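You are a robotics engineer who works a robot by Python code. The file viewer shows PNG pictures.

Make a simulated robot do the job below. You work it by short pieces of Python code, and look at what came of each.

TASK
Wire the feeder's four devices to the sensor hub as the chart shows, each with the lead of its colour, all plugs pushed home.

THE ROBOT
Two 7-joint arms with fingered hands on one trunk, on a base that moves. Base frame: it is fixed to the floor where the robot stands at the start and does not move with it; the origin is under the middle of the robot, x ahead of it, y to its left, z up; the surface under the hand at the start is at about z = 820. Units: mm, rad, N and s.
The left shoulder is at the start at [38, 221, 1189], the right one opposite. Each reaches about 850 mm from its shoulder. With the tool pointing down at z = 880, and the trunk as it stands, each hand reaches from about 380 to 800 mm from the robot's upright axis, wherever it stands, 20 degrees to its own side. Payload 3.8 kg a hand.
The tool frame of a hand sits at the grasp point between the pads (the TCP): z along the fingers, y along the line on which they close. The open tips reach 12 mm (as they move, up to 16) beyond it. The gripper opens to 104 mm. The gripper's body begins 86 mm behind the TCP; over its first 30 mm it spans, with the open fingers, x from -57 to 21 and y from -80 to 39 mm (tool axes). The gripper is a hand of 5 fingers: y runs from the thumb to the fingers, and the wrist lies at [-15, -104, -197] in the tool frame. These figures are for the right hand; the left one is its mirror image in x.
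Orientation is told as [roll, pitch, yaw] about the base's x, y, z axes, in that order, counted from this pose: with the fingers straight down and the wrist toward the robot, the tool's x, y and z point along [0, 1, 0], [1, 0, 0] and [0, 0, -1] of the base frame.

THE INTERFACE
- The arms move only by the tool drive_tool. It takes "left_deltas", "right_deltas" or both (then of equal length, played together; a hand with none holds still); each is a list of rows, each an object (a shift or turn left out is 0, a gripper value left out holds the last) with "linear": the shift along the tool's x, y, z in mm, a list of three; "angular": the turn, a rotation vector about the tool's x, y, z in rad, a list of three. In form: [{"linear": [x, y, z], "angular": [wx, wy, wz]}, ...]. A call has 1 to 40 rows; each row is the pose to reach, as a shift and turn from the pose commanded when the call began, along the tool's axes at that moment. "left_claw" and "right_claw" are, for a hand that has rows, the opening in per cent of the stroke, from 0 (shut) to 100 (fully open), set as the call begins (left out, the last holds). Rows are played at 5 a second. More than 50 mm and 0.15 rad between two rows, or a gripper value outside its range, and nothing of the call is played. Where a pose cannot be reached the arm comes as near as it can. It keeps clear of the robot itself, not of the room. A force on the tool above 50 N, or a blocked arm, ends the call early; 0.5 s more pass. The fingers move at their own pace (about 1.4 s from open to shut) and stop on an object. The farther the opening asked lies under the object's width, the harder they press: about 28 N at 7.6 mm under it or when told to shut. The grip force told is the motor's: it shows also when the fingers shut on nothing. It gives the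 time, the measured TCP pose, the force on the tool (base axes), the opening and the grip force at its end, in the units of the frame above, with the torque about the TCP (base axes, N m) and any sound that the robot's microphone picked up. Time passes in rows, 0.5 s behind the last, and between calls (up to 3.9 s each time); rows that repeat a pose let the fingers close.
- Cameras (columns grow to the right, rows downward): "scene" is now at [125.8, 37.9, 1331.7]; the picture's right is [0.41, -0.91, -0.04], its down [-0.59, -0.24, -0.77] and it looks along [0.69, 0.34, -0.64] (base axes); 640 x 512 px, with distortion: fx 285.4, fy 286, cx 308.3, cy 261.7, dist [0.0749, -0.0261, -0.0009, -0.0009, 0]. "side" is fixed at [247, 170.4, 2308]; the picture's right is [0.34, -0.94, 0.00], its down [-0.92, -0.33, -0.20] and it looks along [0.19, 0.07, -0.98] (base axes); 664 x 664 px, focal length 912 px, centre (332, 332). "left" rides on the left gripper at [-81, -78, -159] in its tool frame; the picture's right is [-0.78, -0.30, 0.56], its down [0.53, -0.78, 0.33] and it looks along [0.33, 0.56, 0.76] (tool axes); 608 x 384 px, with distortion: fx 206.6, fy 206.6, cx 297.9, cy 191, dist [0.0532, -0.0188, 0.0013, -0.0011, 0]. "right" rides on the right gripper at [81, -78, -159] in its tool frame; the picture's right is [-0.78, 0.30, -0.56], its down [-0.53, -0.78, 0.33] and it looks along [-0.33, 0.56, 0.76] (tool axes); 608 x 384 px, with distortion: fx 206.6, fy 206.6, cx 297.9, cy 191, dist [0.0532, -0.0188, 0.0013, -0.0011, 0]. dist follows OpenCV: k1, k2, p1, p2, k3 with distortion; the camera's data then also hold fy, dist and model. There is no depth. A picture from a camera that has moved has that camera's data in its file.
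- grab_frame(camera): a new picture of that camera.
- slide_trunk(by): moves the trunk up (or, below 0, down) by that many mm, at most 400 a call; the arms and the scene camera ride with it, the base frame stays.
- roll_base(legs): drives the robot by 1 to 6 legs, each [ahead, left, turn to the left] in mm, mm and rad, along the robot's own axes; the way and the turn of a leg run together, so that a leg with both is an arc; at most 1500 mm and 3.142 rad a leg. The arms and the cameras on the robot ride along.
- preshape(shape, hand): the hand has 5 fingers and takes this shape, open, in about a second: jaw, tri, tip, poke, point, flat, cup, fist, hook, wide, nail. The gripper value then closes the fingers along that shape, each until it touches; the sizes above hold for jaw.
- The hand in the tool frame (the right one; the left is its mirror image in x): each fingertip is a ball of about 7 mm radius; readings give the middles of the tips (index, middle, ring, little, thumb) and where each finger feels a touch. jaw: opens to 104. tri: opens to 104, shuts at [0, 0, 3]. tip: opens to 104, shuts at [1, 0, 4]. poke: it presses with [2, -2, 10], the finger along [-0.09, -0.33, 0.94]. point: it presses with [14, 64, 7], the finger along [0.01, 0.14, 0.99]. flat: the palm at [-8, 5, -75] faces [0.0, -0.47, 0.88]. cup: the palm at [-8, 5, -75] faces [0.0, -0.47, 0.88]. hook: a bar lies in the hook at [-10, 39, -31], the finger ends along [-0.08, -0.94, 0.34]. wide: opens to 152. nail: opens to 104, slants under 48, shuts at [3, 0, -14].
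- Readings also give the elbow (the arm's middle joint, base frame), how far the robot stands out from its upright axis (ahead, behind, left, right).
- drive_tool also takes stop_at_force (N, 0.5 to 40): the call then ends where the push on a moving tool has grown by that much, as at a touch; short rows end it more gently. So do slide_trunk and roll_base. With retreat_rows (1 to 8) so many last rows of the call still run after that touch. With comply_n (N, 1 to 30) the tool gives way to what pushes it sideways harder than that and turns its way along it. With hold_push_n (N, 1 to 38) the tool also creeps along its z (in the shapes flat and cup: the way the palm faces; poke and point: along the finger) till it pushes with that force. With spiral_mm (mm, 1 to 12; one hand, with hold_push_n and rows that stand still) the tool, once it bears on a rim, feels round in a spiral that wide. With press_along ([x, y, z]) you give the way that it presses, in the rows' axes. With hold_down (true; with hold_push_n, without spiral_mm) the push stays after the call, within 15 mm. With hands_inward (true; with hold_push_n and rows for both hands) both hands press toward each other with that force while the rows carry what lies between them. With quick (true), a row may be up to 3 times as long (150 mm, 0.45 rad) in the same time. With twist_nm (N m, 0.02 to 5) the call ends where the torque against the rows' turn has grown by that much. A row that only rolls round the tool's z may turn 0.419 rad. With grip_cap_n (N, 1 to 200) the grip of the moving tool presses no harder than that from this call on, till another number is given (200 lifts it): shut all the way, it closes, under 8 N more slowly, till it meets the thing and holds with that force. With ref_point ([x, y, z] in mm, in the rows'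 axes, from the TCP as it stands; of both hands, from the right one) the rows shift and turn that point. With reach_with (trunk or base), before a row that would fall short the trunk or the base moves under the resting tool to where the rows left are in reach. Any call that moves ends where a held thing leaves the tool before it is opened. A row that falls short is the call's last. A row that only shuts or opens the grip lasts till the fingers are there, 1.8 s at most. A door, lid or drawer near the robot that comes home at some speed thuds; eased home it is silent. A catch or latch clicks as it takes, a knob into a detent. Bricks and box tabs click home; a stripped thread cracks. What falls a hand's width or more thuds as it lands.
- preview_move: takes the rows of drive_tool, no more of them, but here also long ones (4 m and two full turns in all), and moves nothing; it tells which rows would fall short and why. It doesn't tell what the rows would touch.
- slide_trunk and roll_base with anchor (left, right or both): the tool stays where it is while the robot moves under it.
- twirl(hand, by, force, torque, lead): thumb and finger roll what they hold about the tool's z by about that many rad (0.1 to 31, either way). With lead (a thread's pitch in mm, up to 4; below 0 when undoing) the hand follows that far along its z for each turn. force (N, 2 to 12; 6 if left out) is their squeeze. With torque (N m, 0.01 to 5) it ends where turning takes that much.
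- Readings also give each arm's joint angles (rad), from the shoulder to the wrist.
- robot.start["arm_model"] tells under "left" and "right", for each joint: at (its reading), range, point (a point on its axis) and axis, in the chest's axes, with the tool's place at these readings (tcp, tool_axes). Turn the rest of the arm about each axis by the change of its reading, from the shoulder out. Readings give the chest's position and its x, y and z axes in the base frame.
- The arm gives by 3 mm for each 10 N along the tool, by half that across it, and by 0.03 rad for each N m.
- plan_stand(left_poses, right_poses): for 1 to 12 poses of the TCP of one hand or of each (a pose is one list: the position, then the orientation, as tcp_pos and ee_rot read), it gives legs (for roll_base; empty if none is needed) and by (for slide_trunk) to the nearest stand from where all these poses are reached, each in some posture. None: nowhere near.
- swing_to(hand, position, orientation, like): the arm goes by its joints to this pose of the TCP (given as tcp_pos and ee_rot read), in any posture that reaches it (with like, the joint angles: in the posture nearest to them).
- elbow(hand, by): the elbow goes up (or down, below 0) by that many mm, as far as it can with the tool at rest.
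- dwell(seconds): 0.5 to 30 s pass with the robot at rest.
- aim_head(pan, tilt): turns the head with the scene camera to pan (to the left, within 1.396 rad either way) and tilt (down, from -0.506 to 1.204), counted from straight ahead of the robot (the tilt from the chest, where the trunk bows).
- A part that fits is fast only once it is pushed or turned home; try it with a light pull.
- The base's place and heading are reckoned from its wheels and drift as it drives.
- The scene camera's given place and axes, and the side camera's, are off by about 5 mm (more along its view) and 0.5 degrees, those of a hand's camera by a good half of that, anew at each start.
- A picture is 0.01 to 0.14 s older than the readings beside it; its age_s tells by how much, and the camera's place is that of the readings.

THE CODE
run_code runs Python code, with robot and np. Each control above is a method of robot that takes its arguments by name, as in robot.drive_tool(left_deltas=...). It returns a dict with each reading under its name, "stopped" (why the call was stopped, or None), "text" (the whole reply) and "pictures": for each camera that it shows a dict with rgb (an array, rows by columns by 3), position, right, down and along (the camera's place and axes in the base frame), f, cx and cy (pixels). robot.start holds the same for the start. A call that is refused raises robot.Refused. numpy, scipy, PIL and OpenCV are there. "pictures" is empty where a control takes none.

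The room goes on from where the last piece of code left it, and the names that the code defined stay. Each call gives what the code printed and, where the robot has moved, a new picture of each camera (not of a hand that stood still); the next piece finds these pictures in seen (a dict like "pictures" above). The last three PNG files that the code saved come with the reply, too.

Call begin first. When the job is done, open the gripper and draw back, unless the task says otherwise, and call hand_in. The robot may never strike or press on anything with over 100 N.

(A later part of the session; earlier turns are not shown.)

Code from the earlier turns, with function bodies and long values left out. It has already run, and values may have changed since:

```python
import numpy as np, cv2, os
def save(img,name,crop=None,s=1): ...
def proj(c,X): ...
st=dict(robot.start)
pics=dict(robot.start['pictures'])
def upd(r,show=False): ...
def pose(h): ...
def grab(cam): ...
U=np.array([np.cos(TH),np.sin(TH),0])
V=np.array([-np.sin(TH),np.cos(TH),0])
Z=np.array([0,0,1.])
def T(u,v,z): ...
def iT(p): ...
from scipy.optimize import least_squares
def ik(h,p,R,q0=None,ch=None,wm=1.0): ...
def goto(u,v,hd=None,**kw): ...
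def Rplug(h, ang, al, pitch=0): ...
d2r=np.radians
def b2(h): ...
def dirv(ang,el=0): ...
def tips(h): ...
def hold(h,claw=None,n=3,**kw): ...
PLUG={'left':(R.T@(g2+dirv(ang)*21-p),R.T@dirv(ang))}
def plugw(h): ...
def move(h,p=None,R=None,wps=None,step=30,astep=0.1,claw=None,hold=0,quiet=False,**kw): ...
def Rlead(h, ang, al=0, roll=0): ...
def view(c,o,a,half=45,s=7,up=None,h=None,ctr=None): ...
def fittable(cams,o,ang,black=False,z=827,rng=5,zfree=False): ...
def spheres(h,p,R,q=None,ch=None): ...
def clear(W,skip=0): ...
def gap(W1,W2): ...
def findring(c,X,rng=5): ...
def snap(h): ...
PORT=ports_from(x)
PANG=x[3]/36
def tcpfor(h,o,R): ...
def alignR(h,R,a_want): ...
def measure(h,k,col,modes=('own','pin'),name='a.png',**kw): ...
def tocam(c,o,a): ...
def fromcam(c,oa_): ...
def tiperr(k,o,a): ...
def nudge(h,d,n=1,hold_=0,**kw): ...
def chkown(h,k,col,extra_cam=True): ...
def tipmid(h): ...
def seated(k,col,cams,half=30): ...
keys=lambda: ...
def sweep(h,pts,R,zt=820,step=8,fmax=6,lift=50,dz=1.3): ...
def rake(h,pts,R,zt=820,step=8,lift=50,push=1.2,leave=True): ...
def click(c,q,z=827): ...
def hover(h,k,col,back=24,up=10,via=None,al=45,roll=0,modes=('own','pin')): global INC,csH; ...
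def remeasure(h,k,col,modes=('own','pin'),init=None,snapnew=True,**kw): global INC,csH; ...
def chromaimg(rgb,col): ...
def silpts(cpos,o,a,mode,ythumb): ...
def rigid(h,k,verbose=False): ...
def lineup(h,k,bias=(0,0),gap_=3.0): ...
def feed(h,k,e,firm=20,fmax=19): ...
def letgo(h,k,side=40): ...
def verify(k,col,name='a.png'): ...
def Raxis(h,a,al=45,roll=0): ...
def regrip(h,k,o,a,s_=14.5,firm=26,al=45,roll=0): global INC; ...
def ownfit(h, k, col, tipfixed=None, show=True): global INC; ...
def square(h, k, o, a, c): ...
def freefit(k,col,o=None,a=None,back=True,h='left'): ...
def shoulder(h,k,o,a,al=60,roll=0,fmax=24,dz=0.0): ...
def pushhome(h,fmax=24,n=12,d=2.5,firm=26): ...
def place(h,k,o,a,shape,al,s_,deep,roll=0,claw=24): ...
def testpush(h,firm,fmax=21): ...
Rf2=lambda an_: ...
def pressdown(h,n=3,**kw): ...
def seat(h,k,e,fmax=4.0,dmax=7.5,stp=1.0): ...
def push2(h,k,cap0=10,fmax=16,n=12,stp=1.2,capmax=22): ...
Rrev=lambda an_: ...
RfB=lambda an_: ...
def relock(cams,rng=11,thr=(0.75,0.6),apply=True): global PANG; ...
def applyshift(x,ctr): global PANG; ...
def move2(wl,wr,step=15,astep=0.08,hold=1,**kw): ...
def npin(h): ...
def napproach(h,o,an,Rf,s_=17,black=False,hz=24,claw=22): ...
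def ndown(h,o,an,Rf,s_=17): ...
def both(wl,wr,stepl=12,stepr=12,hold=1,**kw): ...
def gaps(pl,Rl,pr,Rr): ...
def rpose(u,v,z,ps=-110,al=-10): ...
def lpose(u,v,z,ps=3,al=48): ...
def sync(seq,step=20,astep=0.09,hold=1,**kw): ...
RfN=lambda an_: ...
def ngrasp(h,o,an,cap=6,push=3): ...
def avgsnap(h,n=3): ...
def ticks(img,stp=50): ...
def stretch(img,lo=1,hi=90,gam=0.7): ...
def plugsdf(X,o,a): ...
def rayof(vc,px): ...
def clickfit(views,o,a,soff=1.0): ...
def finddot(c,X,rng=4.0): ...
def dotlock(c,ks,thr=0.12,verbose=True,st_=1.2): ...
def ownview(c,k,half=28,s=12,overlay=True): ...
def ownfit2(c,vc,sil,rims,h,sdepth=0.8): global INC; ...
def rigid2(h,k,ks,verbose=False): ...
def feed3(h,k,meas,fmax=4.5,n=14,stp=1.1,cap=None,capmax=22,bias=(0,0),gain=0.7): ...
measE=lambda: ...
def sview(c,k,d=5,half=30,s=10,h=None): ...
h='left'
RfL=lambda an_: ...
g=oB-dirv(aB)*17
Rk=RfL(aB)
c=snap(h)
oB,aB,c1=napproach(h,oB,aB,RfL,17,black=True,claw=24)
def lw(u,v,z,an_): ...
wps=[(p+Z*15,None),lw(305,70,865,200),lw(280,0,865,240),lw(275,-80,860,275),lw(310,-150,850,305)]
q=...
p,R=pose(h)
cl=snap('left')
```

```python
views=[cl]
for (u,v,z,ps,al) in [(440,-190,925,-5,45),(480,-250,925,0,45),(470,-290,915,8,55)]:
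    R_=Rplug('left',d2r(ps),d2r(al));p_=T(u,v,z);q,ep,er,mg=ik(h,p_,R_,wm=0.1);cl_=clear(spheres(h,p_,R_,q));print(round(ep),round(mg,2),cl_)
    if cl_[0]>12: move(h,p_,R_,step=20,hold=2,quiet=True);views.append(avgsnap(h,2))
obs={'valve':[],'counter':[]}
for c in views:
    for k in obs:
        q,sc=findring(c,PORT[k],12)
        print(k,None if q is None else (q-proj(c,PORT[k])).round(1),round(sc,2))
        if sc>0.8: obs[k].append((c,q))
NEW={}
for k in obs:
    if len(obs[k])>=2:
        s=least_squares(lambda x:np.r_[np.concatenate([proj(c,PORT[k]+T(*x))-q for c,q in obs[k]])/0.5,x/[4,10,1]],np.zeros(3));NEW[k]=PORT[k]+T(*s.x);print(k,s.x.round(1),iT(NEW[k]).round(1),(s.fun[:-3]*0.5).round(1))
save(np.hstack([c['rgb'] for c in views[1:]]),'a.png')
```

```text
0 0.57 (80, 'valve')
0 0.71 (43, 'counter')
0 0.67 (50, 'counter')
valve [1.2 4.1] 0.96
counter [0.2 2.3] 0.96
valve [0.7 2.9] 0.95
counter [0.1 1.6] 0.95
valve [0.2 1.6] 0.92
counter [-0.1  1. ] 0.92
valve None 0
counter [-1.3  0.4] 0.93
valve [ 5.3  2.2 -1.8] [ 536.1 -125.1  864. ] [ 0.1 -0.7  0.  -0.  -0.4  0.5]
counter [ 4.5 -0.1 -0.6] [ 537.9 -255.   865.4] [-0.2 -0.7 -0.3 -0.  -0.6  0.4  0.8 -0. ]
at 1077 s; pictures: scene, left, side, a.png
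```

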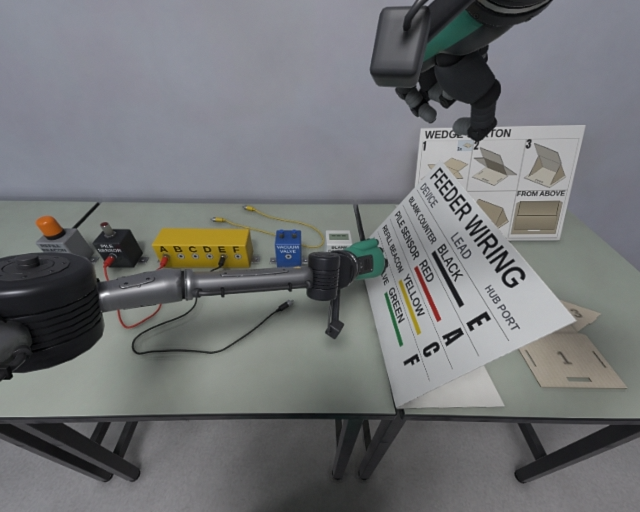

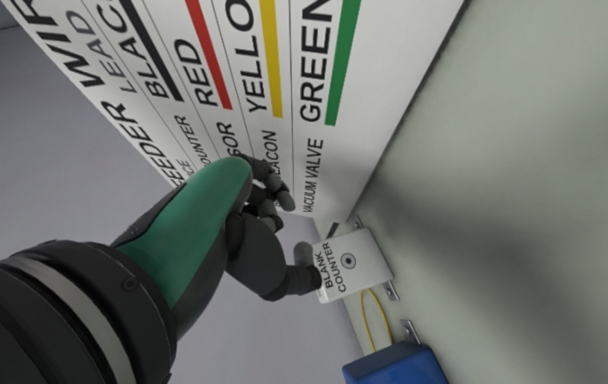

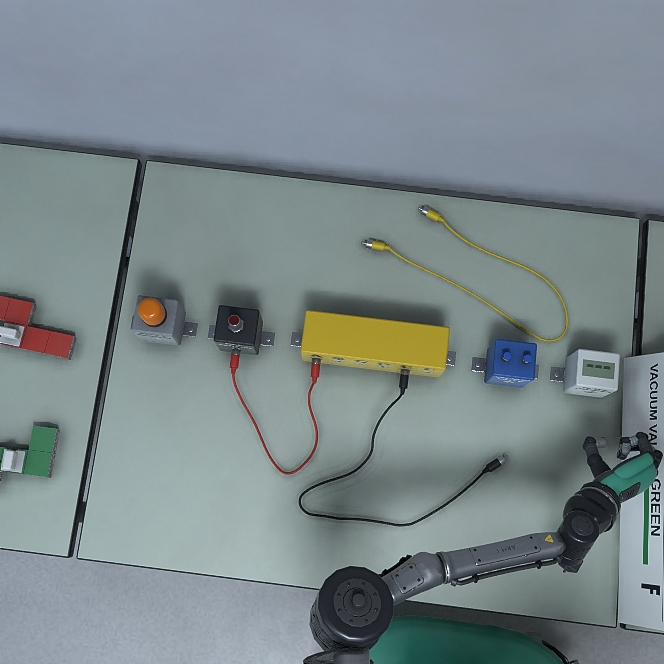

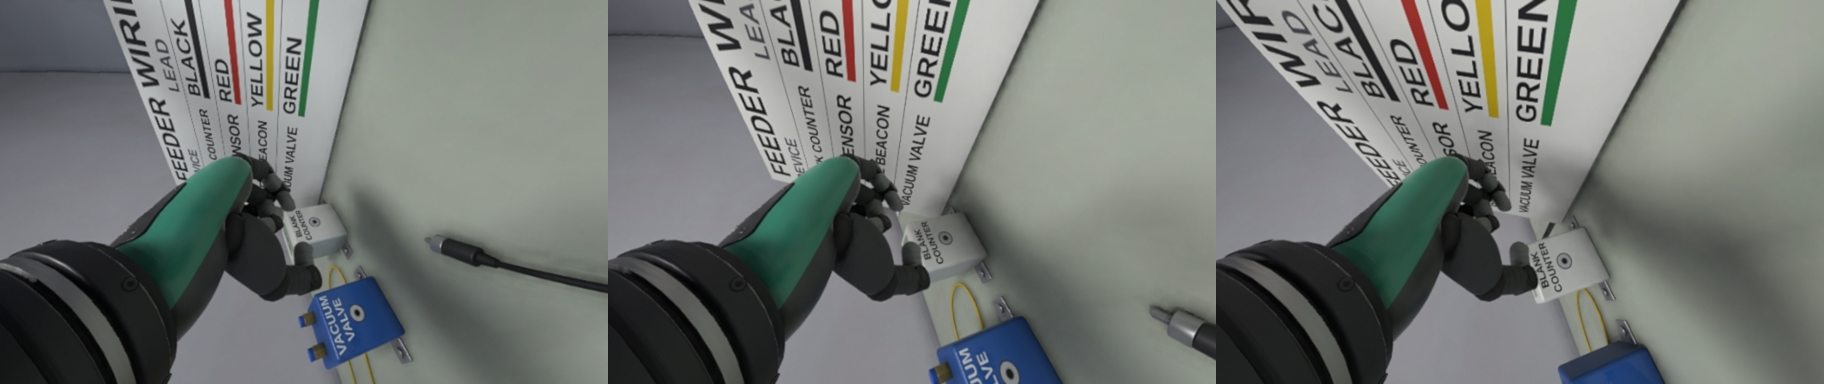

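```python
sh=NEW['valve']-PORT['valve'];sh[2]=0
for k in PORT: PORT[k]=PORT[k]+sh
PORT['counter']=NEW['counter'].copy();PORT['valve'][2]=865.3;print(PANG)
oB,aB=fittable([views[1]],T(398,-140,827),d2r(-45),black=True,rng=14)
oB,aB=fittable([views[1],views[0]],oB,aB,black=True,rng=3)
im0=view(views[1],oB,dirv(aB),half=36,s=7)['rgb']
RfN=lambda an_:Rplug('left',an_,d2r(48))
g=oB-dirv(aB)*18;Rk=RfN(aB)
move(h,wps=[(T(420,-200,915),RfN(d2r(-15))),(g+Z*45-Rk@npin(h),Rk)],step=20,claw=26,quiet=True)
oB,aB,c1=napproach(h,oB,aB,RfN,18,black=True,claw=26,hz=20)
c2=ndown(h,oB,aB,RfN,18)
save(np.hstack([im0]+[view(c_,oB,dirv(aB),h=h,half=36,s=7)['rgb'] for c_ in (c1,c2)]),'a.png')
```

```text
0.019781052087793162
fit [ 408.6 -125.6  827. ] ang -34.5 score 0.62 shift [ 8.81 12.32  3.67]
fit [ 409.5 -125.3  827. ] ang -34.1 score 0.56 shift [0.85 0.22 0.15]
fit [ 417.1 -136.6  827. ] ang -47.9 score 0.81 shift [ 9.97 -8.6  -4.83]
STOPPED: stopped in row 11 (left hand): the force on the tool changed by as much as was asked; the commanded pose now lies on the row's line, as far along as the tool got
L t1084 p [ 412.9 -130.1  819.7] F [-0.8  1.2  2.4] open 26.9 g 0.1 elb [ 160.  144. 1169.] q [ 1.46  0.48 -2.21  1.06  0.03  0.88  0.01]
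 touch [[-5.1, 17.3, -6.7], None, None, None, [-7.9, -15.8, -7.8]] tips [array([ 389.1, -135.2,  827.9]), array([ 420.1, -106.6,  828.6])] want [ 405.  -123.2  827. ]
at 1084 s; pictures: scene, left, side, a.png
```

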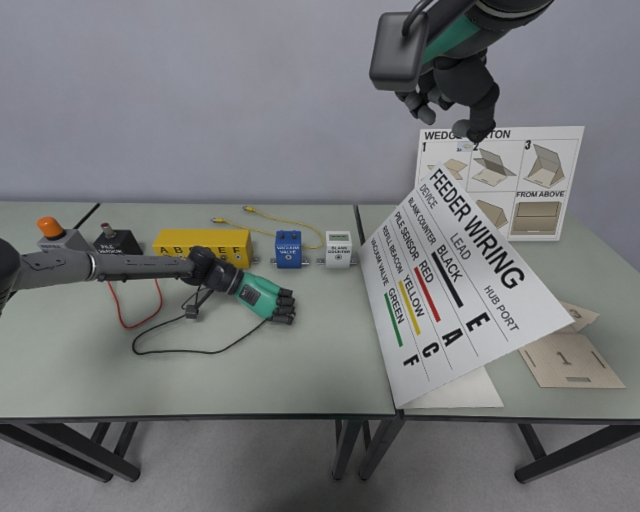

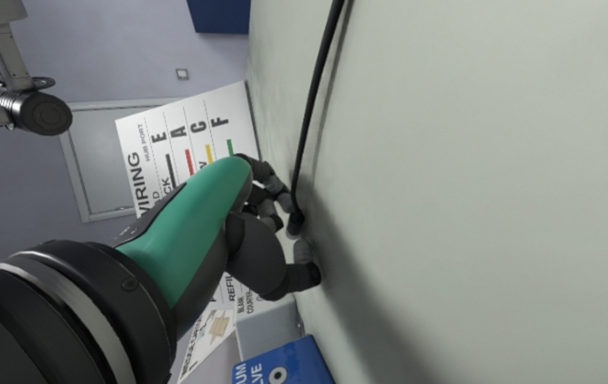

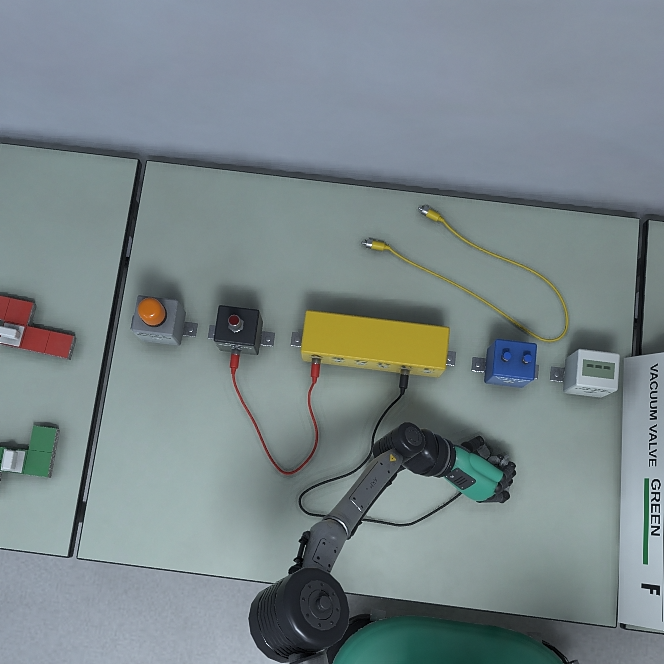

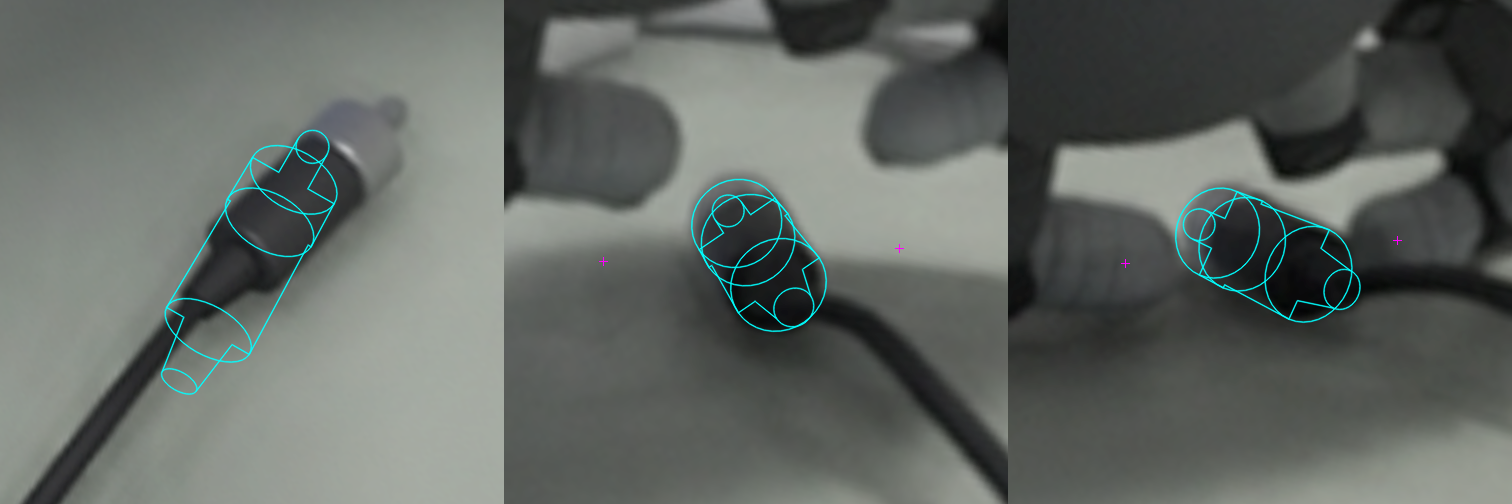

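```python
o1,a1=fittable([views[1]],oB,aB,black=True,rng=3)
oB,aB=fittable([views[1],c1,c2],oB,aB,black=True,rng=2)
g=oB-dirv(aB)*18;m=tips(h)[[0,4]].mean(0);d=g-m;d[2]=0;print(iT(d))
if np.linalg.norm(d)>1.5: move(h,pose(h)[0]+d+Z*0.5,None,step=2,quiet=True)
ngrasp(h,oB,aB,7)
p,R=pose(h)
Rk=alignR(h,Rplug(h,PANG,d2r(48)),dirv(PANG));k='counter'
move(h,wps=[(p+Z*15,None),(T(440,-190,860),RfN(d2r(-22))),(tcpfor(h,PORT[k]-U*50+Z*0,Rk),Rk),(tcpfor(h,PORT[k]-dirv(PANG)*32-Z*8,Rk),Rk)],step=12,astep=0.08,hold=1);print(st['left_touch'],st['left_fingertips'])
c=avgsnap(h,3);cl=dotlock(c,[k]);p,R=pose(h);dp=cl['position']-c['position'];oo,aa=plugw(h);INC=tocam(cl,oo+dp,aa)
vc,raw=ownview(cl,k);save(np.hstack([ticks(raw),vc['rgb']]),'a.png')
```

```text
fit [ 415.7 -137.5  827. ] ang -48.7 score 0.99 shift [-1.28 -0.75 -0.26]
fit [ 415.9 -137.7  827. ] ang -50.1 score 0.78 shift [-0.7  -0.69 -0.78]
[-0.18 -2.95  0.  ]
grasp s=17.1 open 10.4 g 7.2 [[-1.6, 6.1, -10.1], None, None, None, [-2.3, -8.6, -9.2]] [[-3.4, 11.5, -13.8], [-2.8, -13.6, -14.5]] [array([ 395.4, -133.2,  826.8]), array([ 413.9, -116.3,  827.8])]
L t1091 p [ 502.7 -257.5  850.3] F [-0.6  0.2 -0.2] open 9.5 g 3.2 elb [ 180.   67. 1152.] q [ 1.41  0.22 -2.    1.17  0.26 -0.19  0.32]
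[[-3.0, 7.0, -11.6], None, None, None, [-3.1, -7.8, -13.8]] [[-4.2, 10.7, -14.1], [7.4, -3.1, -53.6], [24.5, -5.4, -62.1], [36.5, -6.3, -66.4], [-2.8, -13.6, -14.5]]
left dots {'counter': 0.95} [-0.  -0.7  1.4] res 0.07
tip [-20.83  -1.47  -6.51] [0.03 0.18]
at 1091 s; pictures: scene, left, side, a.png
```

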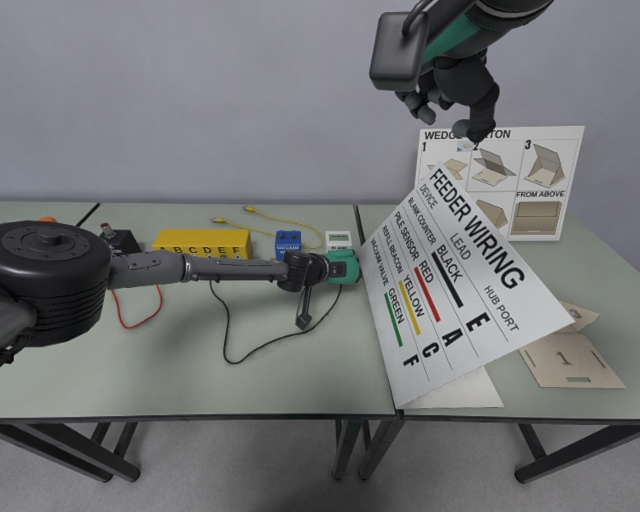

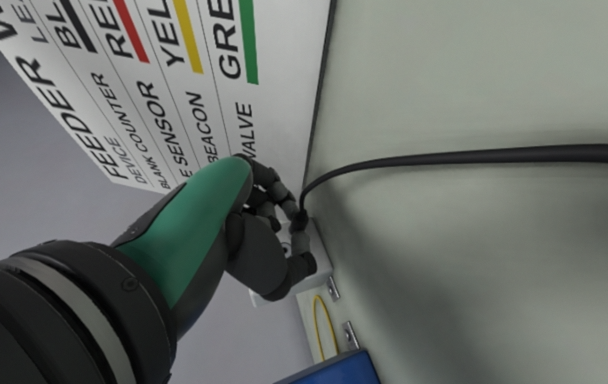

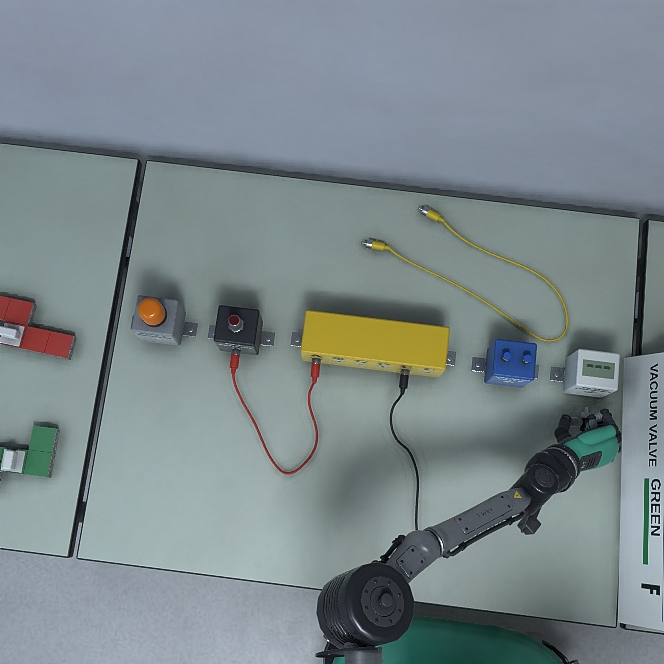

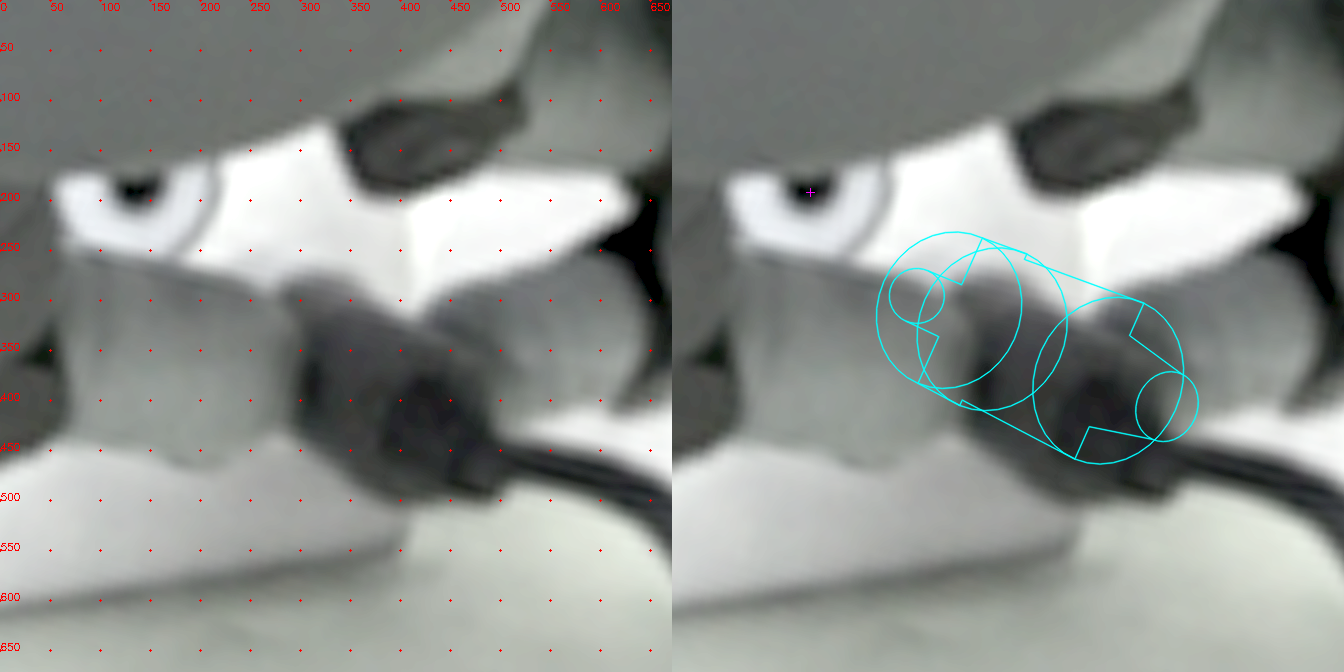

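```python
p,R=pose(h)
move(h,wps=[(p-U*12+V*20+Z*5,None),(p-U*8+V*143+Z*0,None)],step=18,hold=2)
c=avgsnap(h,3);cl=dotlock(c,['valve']);oo,aa=plugw(h);INC=tocam(c,oo-Z*2.5,aa)
vc,raw=ownview(cl,'valve');save(np.hstack([ticks(raw),vc['rgb']]),'a.png')
```

```text
L t1093 p [ 494.9 -113.7  849. ] F [ 1.  -0.1 -0.1] open 9.5 g 3.1 elb [ 145.  173. 1162.] q [ 1.42  0.61 -1.98  1.39  0.17 -0.05  0.25]
left dots {'valve': 0.9} [ 0.  -0.   0.3] res 0.01
tip [-26.41  13.26 -11.33] [-0.09  0.19]
at 1093 s; pictures: scene, left, side, a.png
```

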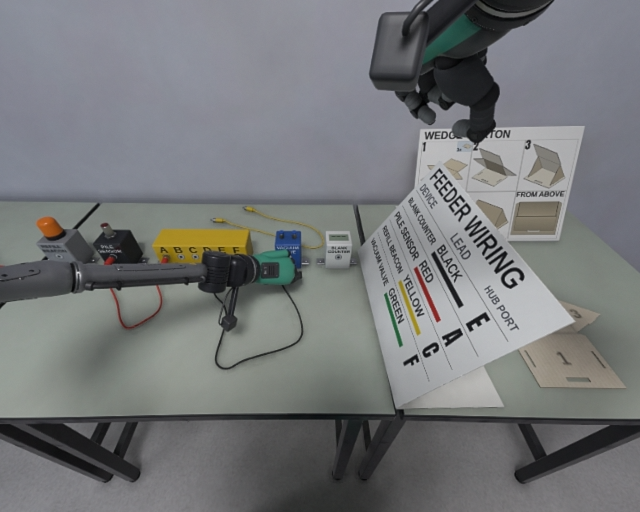

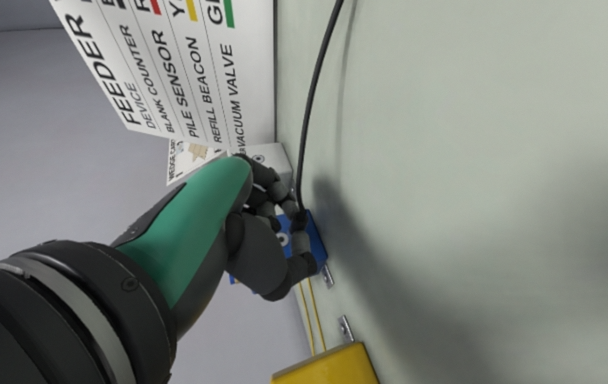

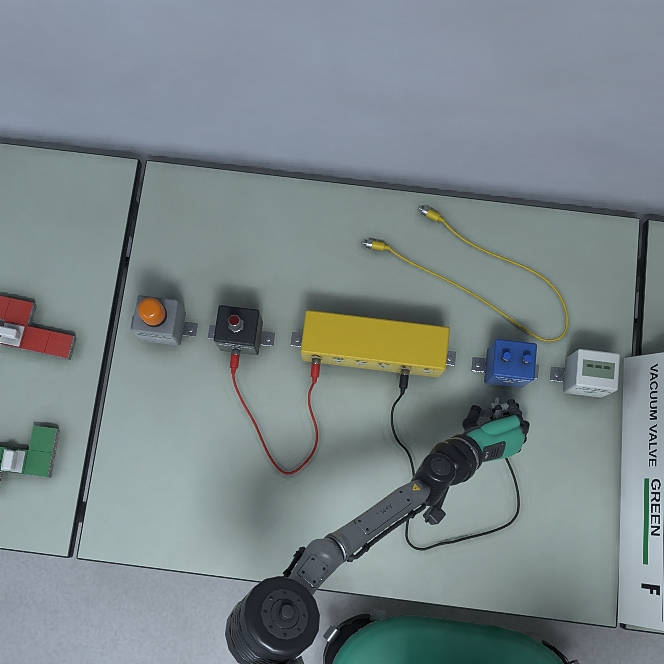

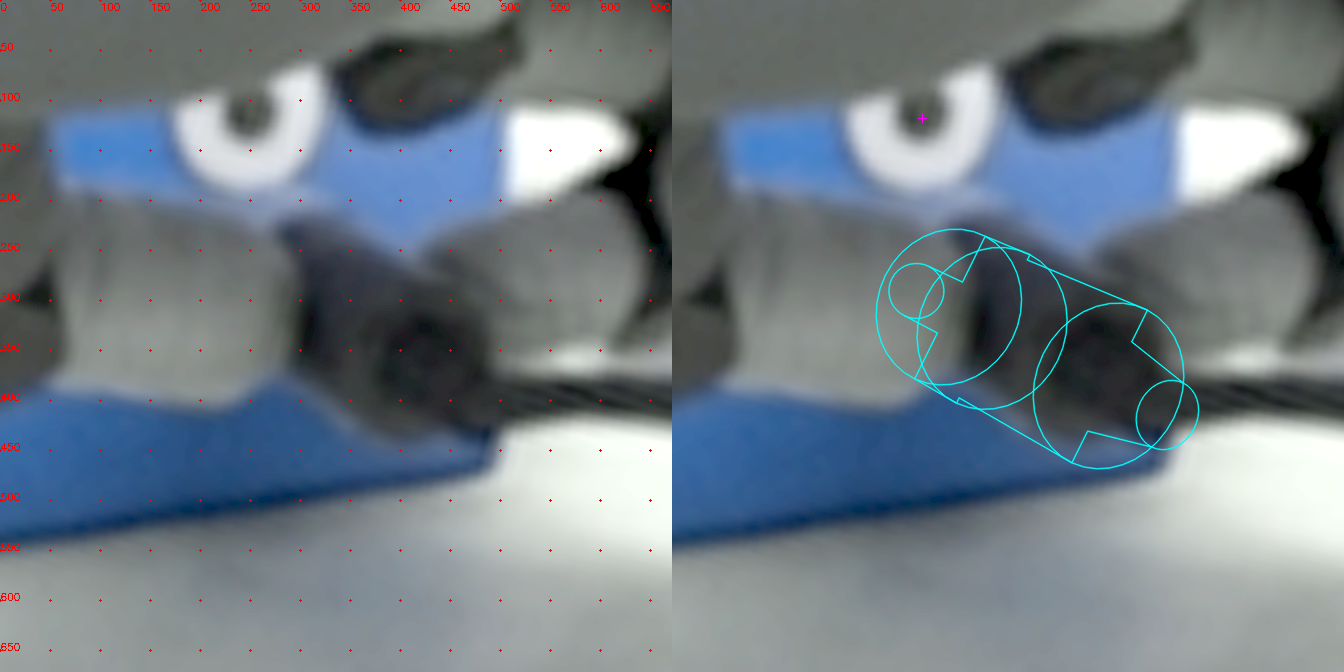

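```python
o2,a2=ownfit2(cl,vc,[(350,228),(395,258),(300,385),(340,418),(395,442),(430,436),(265,197)],[((280,225),-9,6.8),((315,215),-9,6.8),((487,350),-30,6.5),((380,358),-30,4.4),((420,310),-30,4.4)],h)
vc1,raw=ownview(cl,'valve')
# in-hand pose straight from the camera mount
def plug_from_inc(h,c):
    o_,a_=fromcam(c,INC);p,R=c['tp'],c['tR'];PLUG[h]=(R.T@(o_-p),R.T@a_)
    m=(np.array(st[h+'_fingertips'][0])+st[h+'_fingertips'][4])/2;rel=PLUG[h][0]-m;s_=rel@PLUG[h][1];print('inhand',PLUG[h][0].round(1),PLUG[h][1].round(2),'s %.1f'%s_,'off',(rel-s_*PLUG[h][1]).round(1))
plug_from_inc(h,c)
Rk=alignR(h,pose(h)[1],dirv(PANG))
move(h,wps=[(tcpfor(h,PORT[k]-U*38+V*25,Rk),Rk),(tcpfor(h,PORT[k]-dirv(PANG)*24,Rk),Rk)],step=18,hold=1,quiet=True)
cA=dotlock(avgsnap(h,2),[k]);vc2,raw=ownview(cA,k)
save(np.hstack([vc1['rgb'],vc2['rgb']]),'a.png')
```

```text
x [0.79 1.3  2.22] [-0.3  2.8] res [ 0.  -0.1 -0.2  0.2 -0.2 -0.2 -0.2  0.   0.3  0.4  1.   0.1]
tip [-25.63  14.42  -7.84] [-0.38  2.94]
inhand [ 9.3 -2.2 -1.2] [0.7  0.01 0.71] s 18.3 off [-0.  -0.9  0. ]
left dots {'counter': 0.43} [-0.4 -0.3 -1. ] res 0.04
tip [-15.15  -0.62  -1.82] [-0.01 -0.15]
at 1096 s; pictures: scene, left, side, a.png
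```

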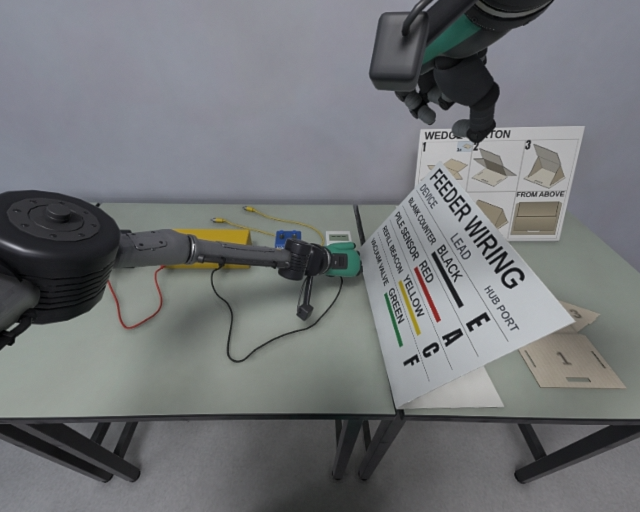

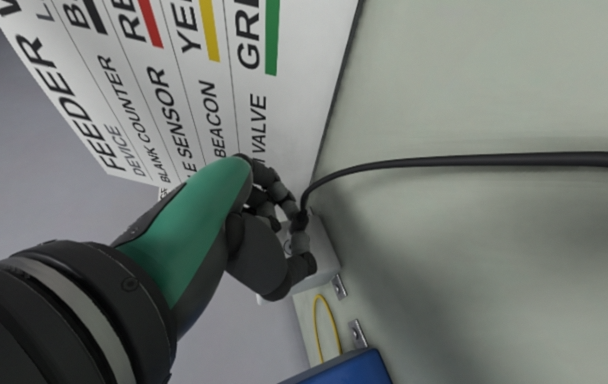

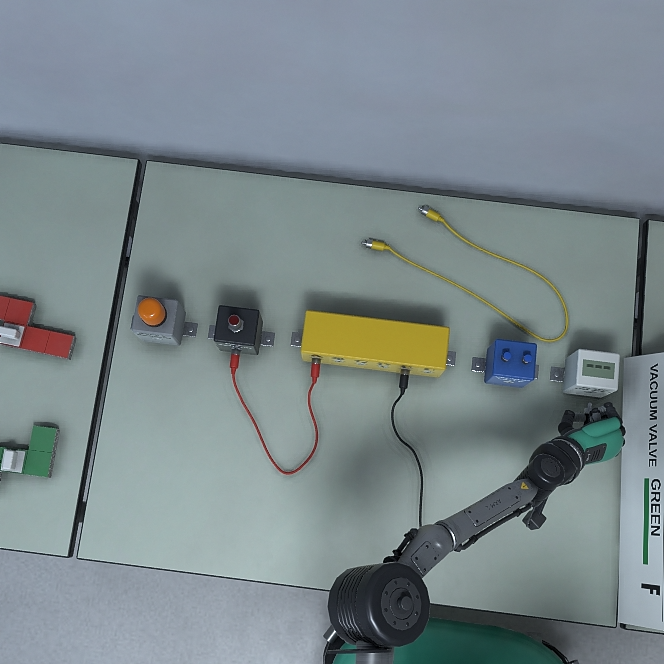

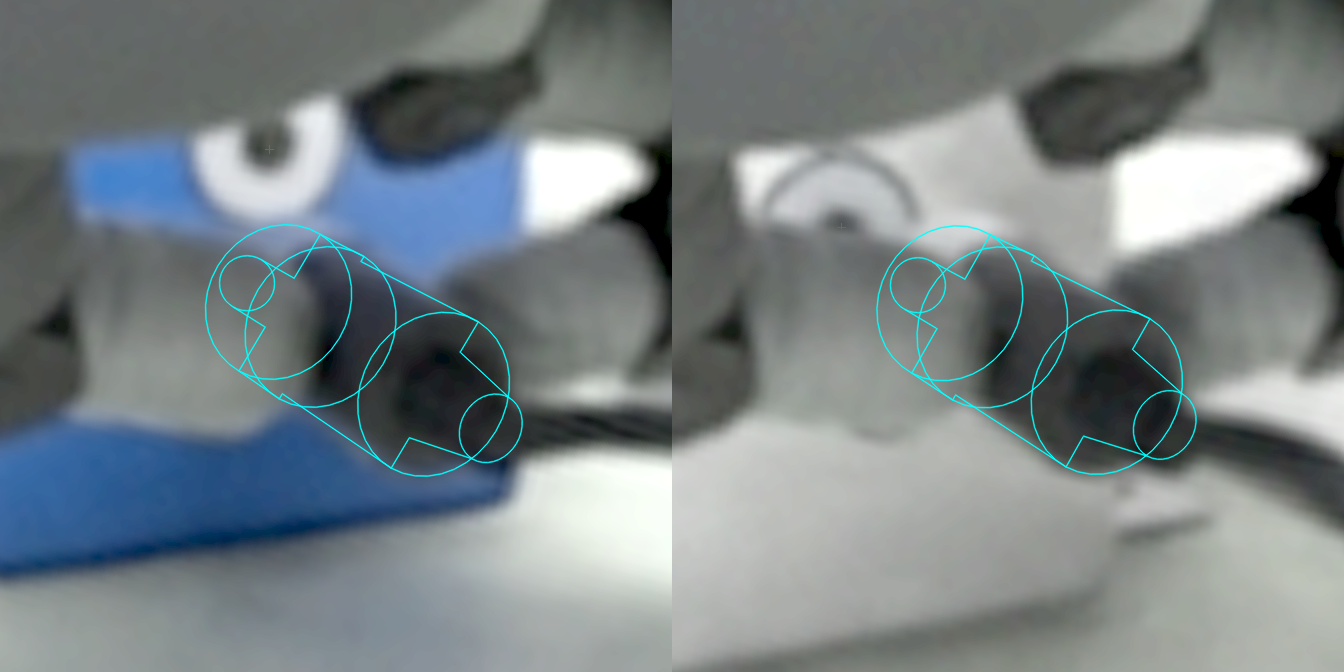

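```python
def blind(h,e0,fmax=4.2,n=12,stp=1.1):
    d=e0;dc=None
    for i in range(n):
        r,F=nudge(h,(stp,0,0),1,2);d+=stp
        if dc is None and F[0]<-1.3: dc=d+F[0]*0.5;print('   contact at about %.1f'%dc)
        if F[0]<-fmax or r['stopped'] or np.hypot(F[1],F[2])>3:break
    return d+F[0]*0.5,F
nudge(h,(11.5,0.6,1.4),3,2)
d,F=blind(h,-3.65,fmax=3.5);print(d)
c=avgsnap(h,2);vc2,raw=ownview(c,k);save(np.hstack([raw,vc2['rgb']]),'a.png')
```

```text
t1097 p [ 518.6 -257.   859.4] F [ 0.2 -0.1 -0.4] open 9.5 g 3.4 [[-3.4, 5.4, -12.3], None, None, None, [-1.8, -7.8, -13.5]]
  t1098 p [ 519.9 -256.   859.6] F [-0.3  0.3 -0.4] open 9.5 g 3.4 [[-2.8, 5.5, -12.2], None, None, None, [-3.3, -8.4, -13.0]]
  t1098 p [ 522.7 -256.9  859.2] F [-0.   0.2 -0.5] open 9.5 g 3.7 [[-2.3, 5.6, -12.0], None, None, None, [-3.7, -8.4, -13.5]]
  t1099 p [ 523.3 -257.3  859.7] F [-0.2 -0.  -0.3] open 9.5 g 2.9 [[-2.1, 6.2, -12.2], None, None, None, [-3.1, -8.0, -13.0]]
  t1100 p [ 524.5 -255.7  860.8] F [-0.2  0.  -0.4] open 9.5 g 3.2 [[-2.9, 6.1, -11.6], None, None, None, [-3.4, -8.4, -14.0]]
  t1100 p [ 524.5 -257.2  859.4] F [ 0.   0.2 -0.4] open 9.5 g 3.1 [[-3.4, 6.4, -11.9], None, None, None, [-3.4, -7.6, -13.5]]
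  t1101 p [ 526.4 -257.2  860.2] F [-0.7 -0.5 -0.5] open 9.9 g 3.2 [[-3.3, 5.4, -12.3], None, None, None, [-2.2, -7.7, -12.8]]
  t1102 p [ 527.9 -256.9  860.1] F [-1.2  0.3 -0.5] open 9.9 g 3.2 [[-1.9, 6.2, -11.5], None, None, None, [-3.3, -7.3, -12.8]]
  t1103 p [ 527.5 -257.8  860.1] F [-2.2 -0.3 -0.4] open 10.2 g 6.0 [[-1.6, 6.0, -10.8], None, None, None, [-1.7, -7.7, -10.4]]
   contact at about 4.1
  t1104 p [ 528.1 -257.8  860.4] F [-3.2  0.  -0. ] open 9.6 g 7.4 [[-1.3, 5.9, -9.9], None, None, None, [-1.0, -7.9, -9.5]]
  t1105 p [ 528.9 -256.2  859.2] F [-4.1 -0.5 -0.6] open 9.6 g 6.8 [[-0.7, 5.4, -10.0], None, None, None, [-1.0, -7.9, -9.9]]
5.283337619992934
tip [ 6.49 -2.3  -0.24] [-0.12 -0.05]
at 1105 s; pictures: scene, left, side, a.png
```

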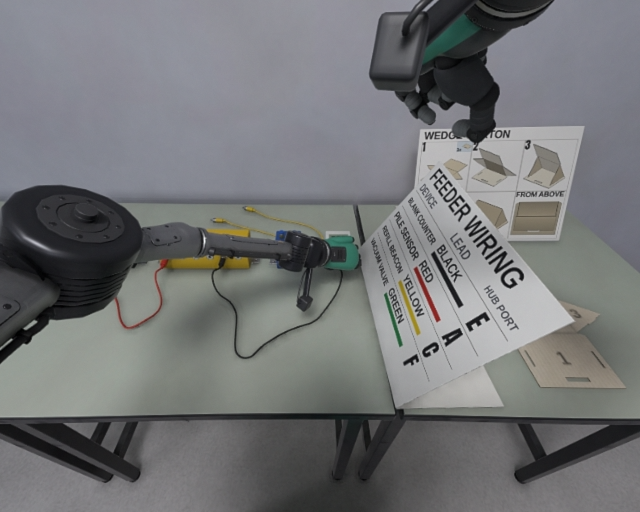

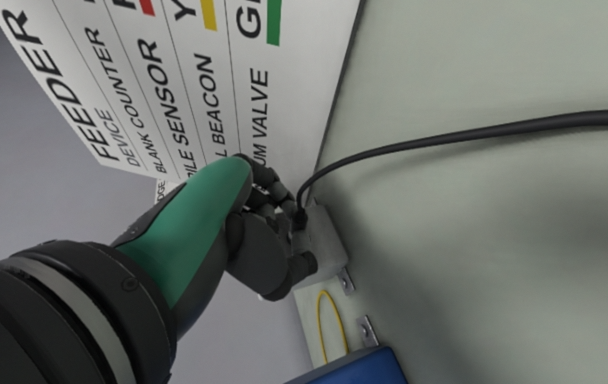

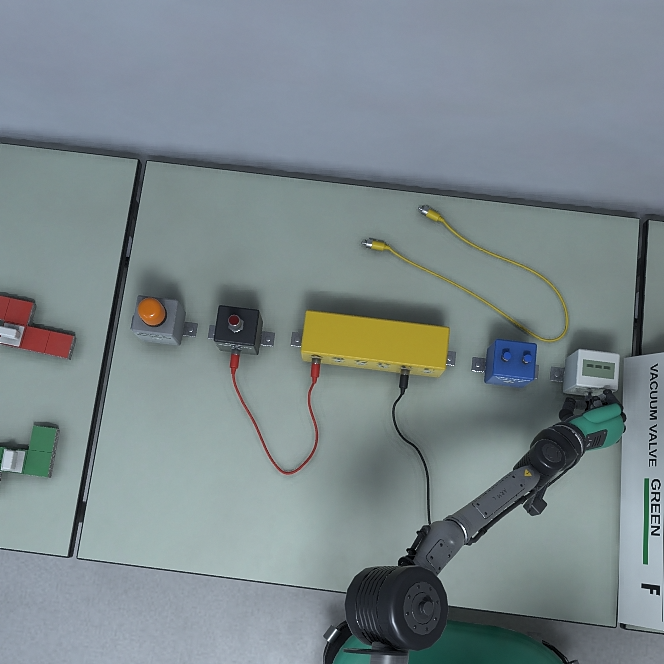

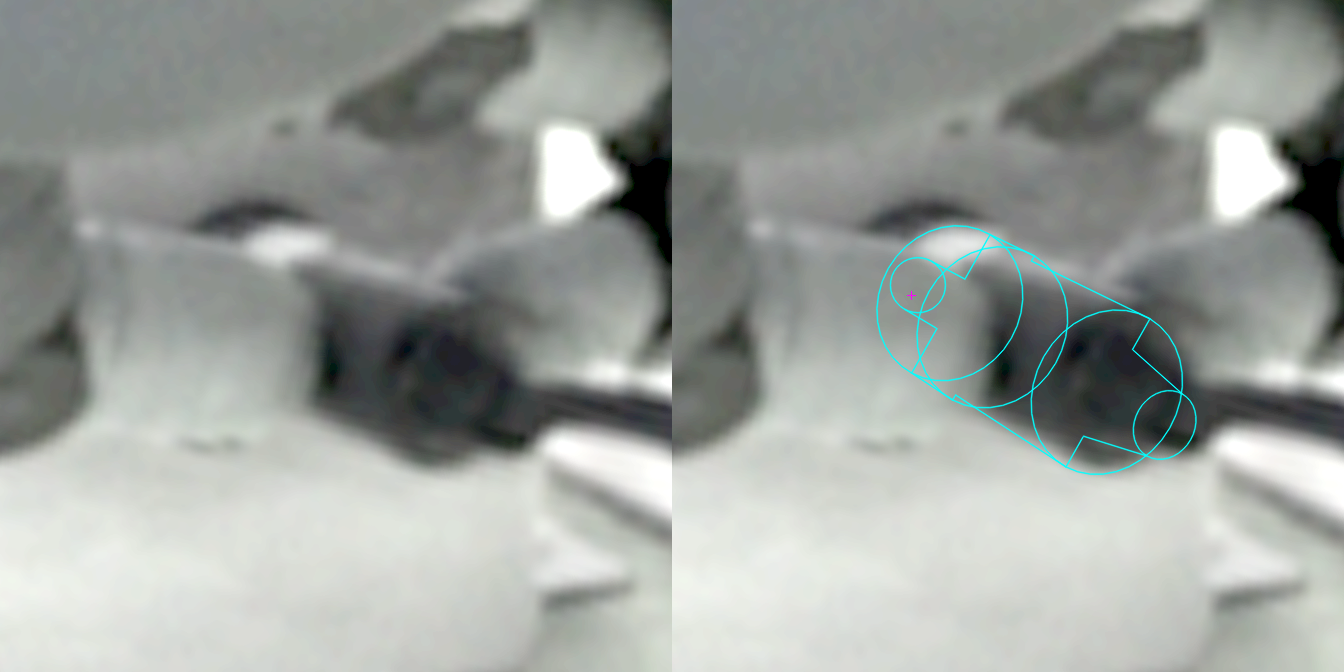

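```python
def push3(h,cap=8,fmax=15,n=12,stp=1.5,capmax=22,lat=(0,0)):
    F=iT(st[h+'_wrist_force']);ok=False
    for i in range(n):
        want=min(capmax,max(cap,round(-F[0]*1.35+5)));kw={}
        if want>=cap+2: cap=want;kw={h+'_claw':0,'grip_cap_n':cap}
        r,F=nudge(h,(stp,*lat),1,2,**kw)
        if 'snap' in r['text'] or 'click' in r['text']: ok=True;break
        if F[0]<-fmax or r['stopped'] or np.hypot(F[1],F[2])>3 or (i>2 and F[0]>-2): print('  give up');break
    print(' push3 snap',ok,'cap',cap);return ok,F
ok,F=push3(h,7)
c=avgsnap(h,2);vc2,raw=ownview(c,k);save(np.hstack([raw,vc2['rgb']]),'a.png')
```

```text
t1105 p [ 529.7 -257.1  859.9] F [-5.9 -0.1 -0.8] open 9.9 g 9.3 [[-0.5, 5.6, -8.6], None, None, None, [-1.5, -8.1, -8.4]]
  t1106 p [ 530.8 -257.7  861.2] F [-7.1  0.6 -0.2] open 9.6 g 13.2 [[-1.3, 6.1, -9.8], None, None, None, [-0.5, -9.7, -8.7]]
  t1107 p [ 531.5 -257.2  860.5] F [-7.9  1.8  0.7] open 9.4 g 14.8 [[-1.8, 6.5, -9.6], None, None, None, [-1.2, -8.1, -8.8]]
  t1108 p [ 532.  -257.3  860.7] F [-10.9   3.3   0.4] open 9.3 g 15.1 [[-2.7, 5.9, -10.2], None, None, None, [-1.0, -6.8, -8.5]]
  give up
 push3 snap False cap 15
tip [10.73 -0.95  1.85] [-0.1 -0.2]
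at 1108 s; pictures: scene, left, side, a.png
```

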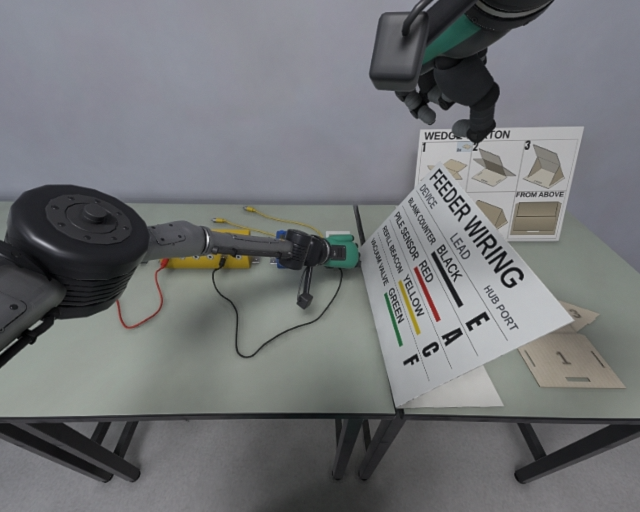

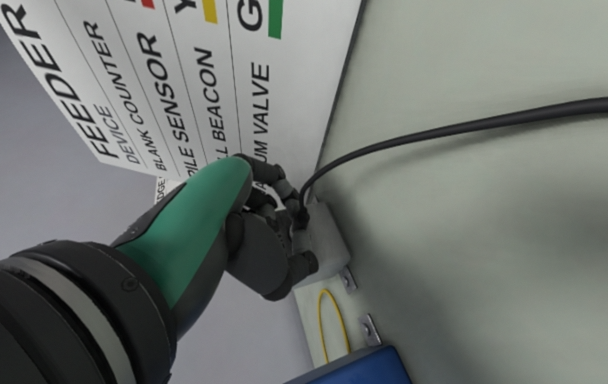

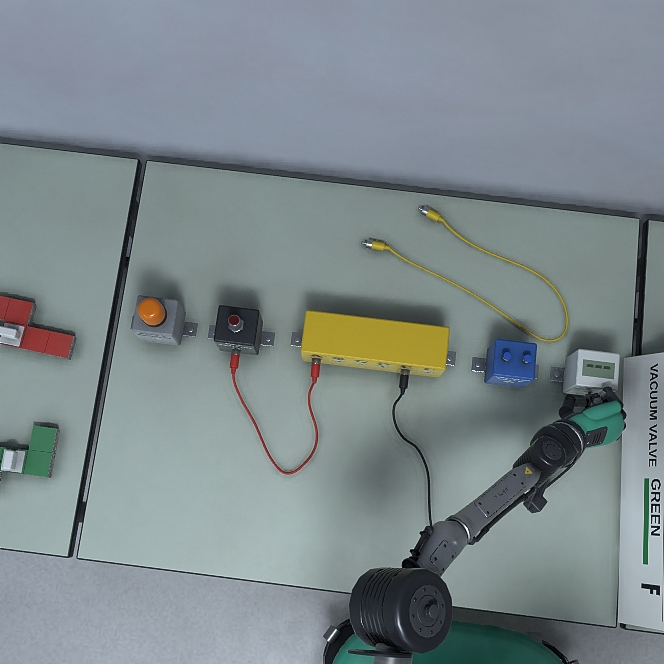

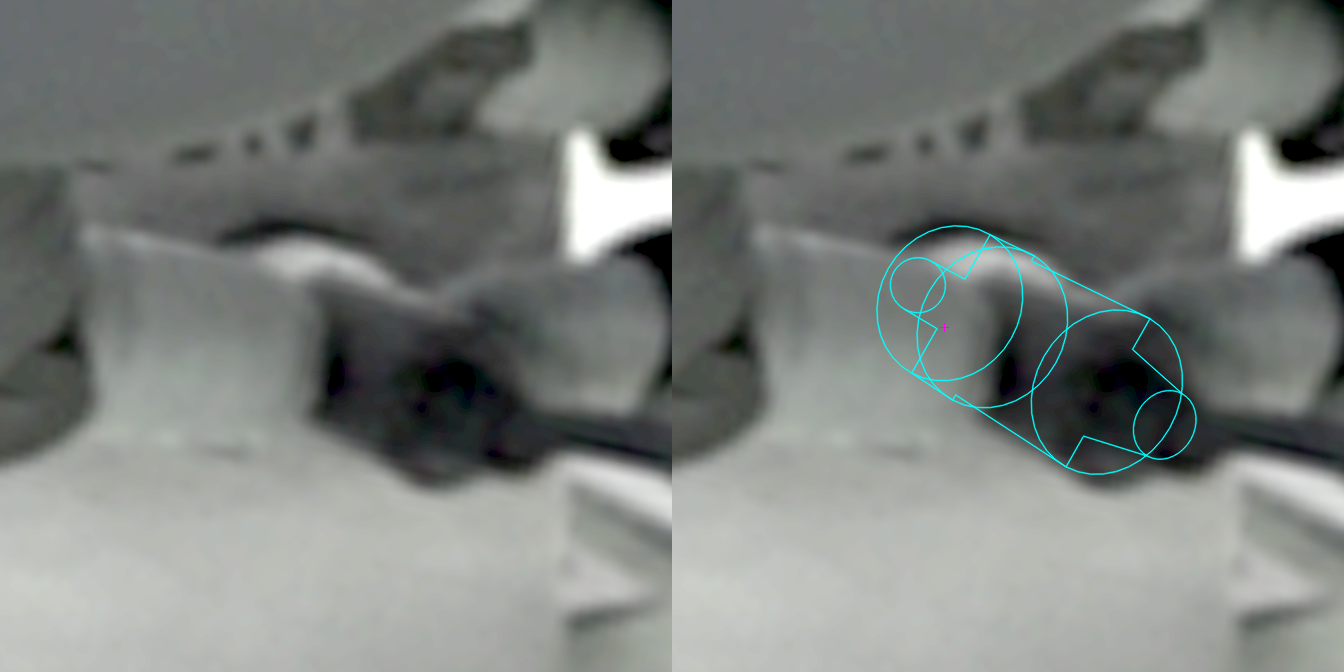

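```python
for i in range(6):
    lat=np.clip(F[1]*0.35,-1,1)*(abs(F[1])>1.2)
    r,F=nudge(h,(0.3 if abs(F[1])>2 else 1.3,lat,0),1,2,**({'left_claw':0,'grip_cap_n':20} if i==0 else {}))
    if 'snap' in r['text'] or F[0]<-16 or abs(F[1])>5:break
c=avgsnap(h,2);vc2,raw=ownview(c,k);save(np.hstack([raw,vc2['rgb']]),'a.png')
```

```text
t1108 p [ 531.6 -257.6  860.8] F [-9.9 -1.  -0.9] open 8.9 g 20.1 [[0.7, 4.4, -9.2], None, None, None, [-1.3, -8.9, -7.4]]
  t1109 p [ 534.6 -257.9  860.3] F [-9.5 -1.6 -0.4] open 8.8 g 19.7 [[-0.3, 4.5, -9.1], None, None, None, [-1.3, -9.7, -8.2]]
  ! heard: snap
  t1110 p [ 535.3 -258.6  859.6] F [-9.5 -0.3 -0.1] open 8.8 g 20.4 [[0.5, 5.2, -9.4], None, None, None, [-1.2, -8.3, -7.9]]
tip [13.71 -0.42 -0.46] [-0.18 -0.23]
at 1110 s; pictures: scene, left, side, a.png
```

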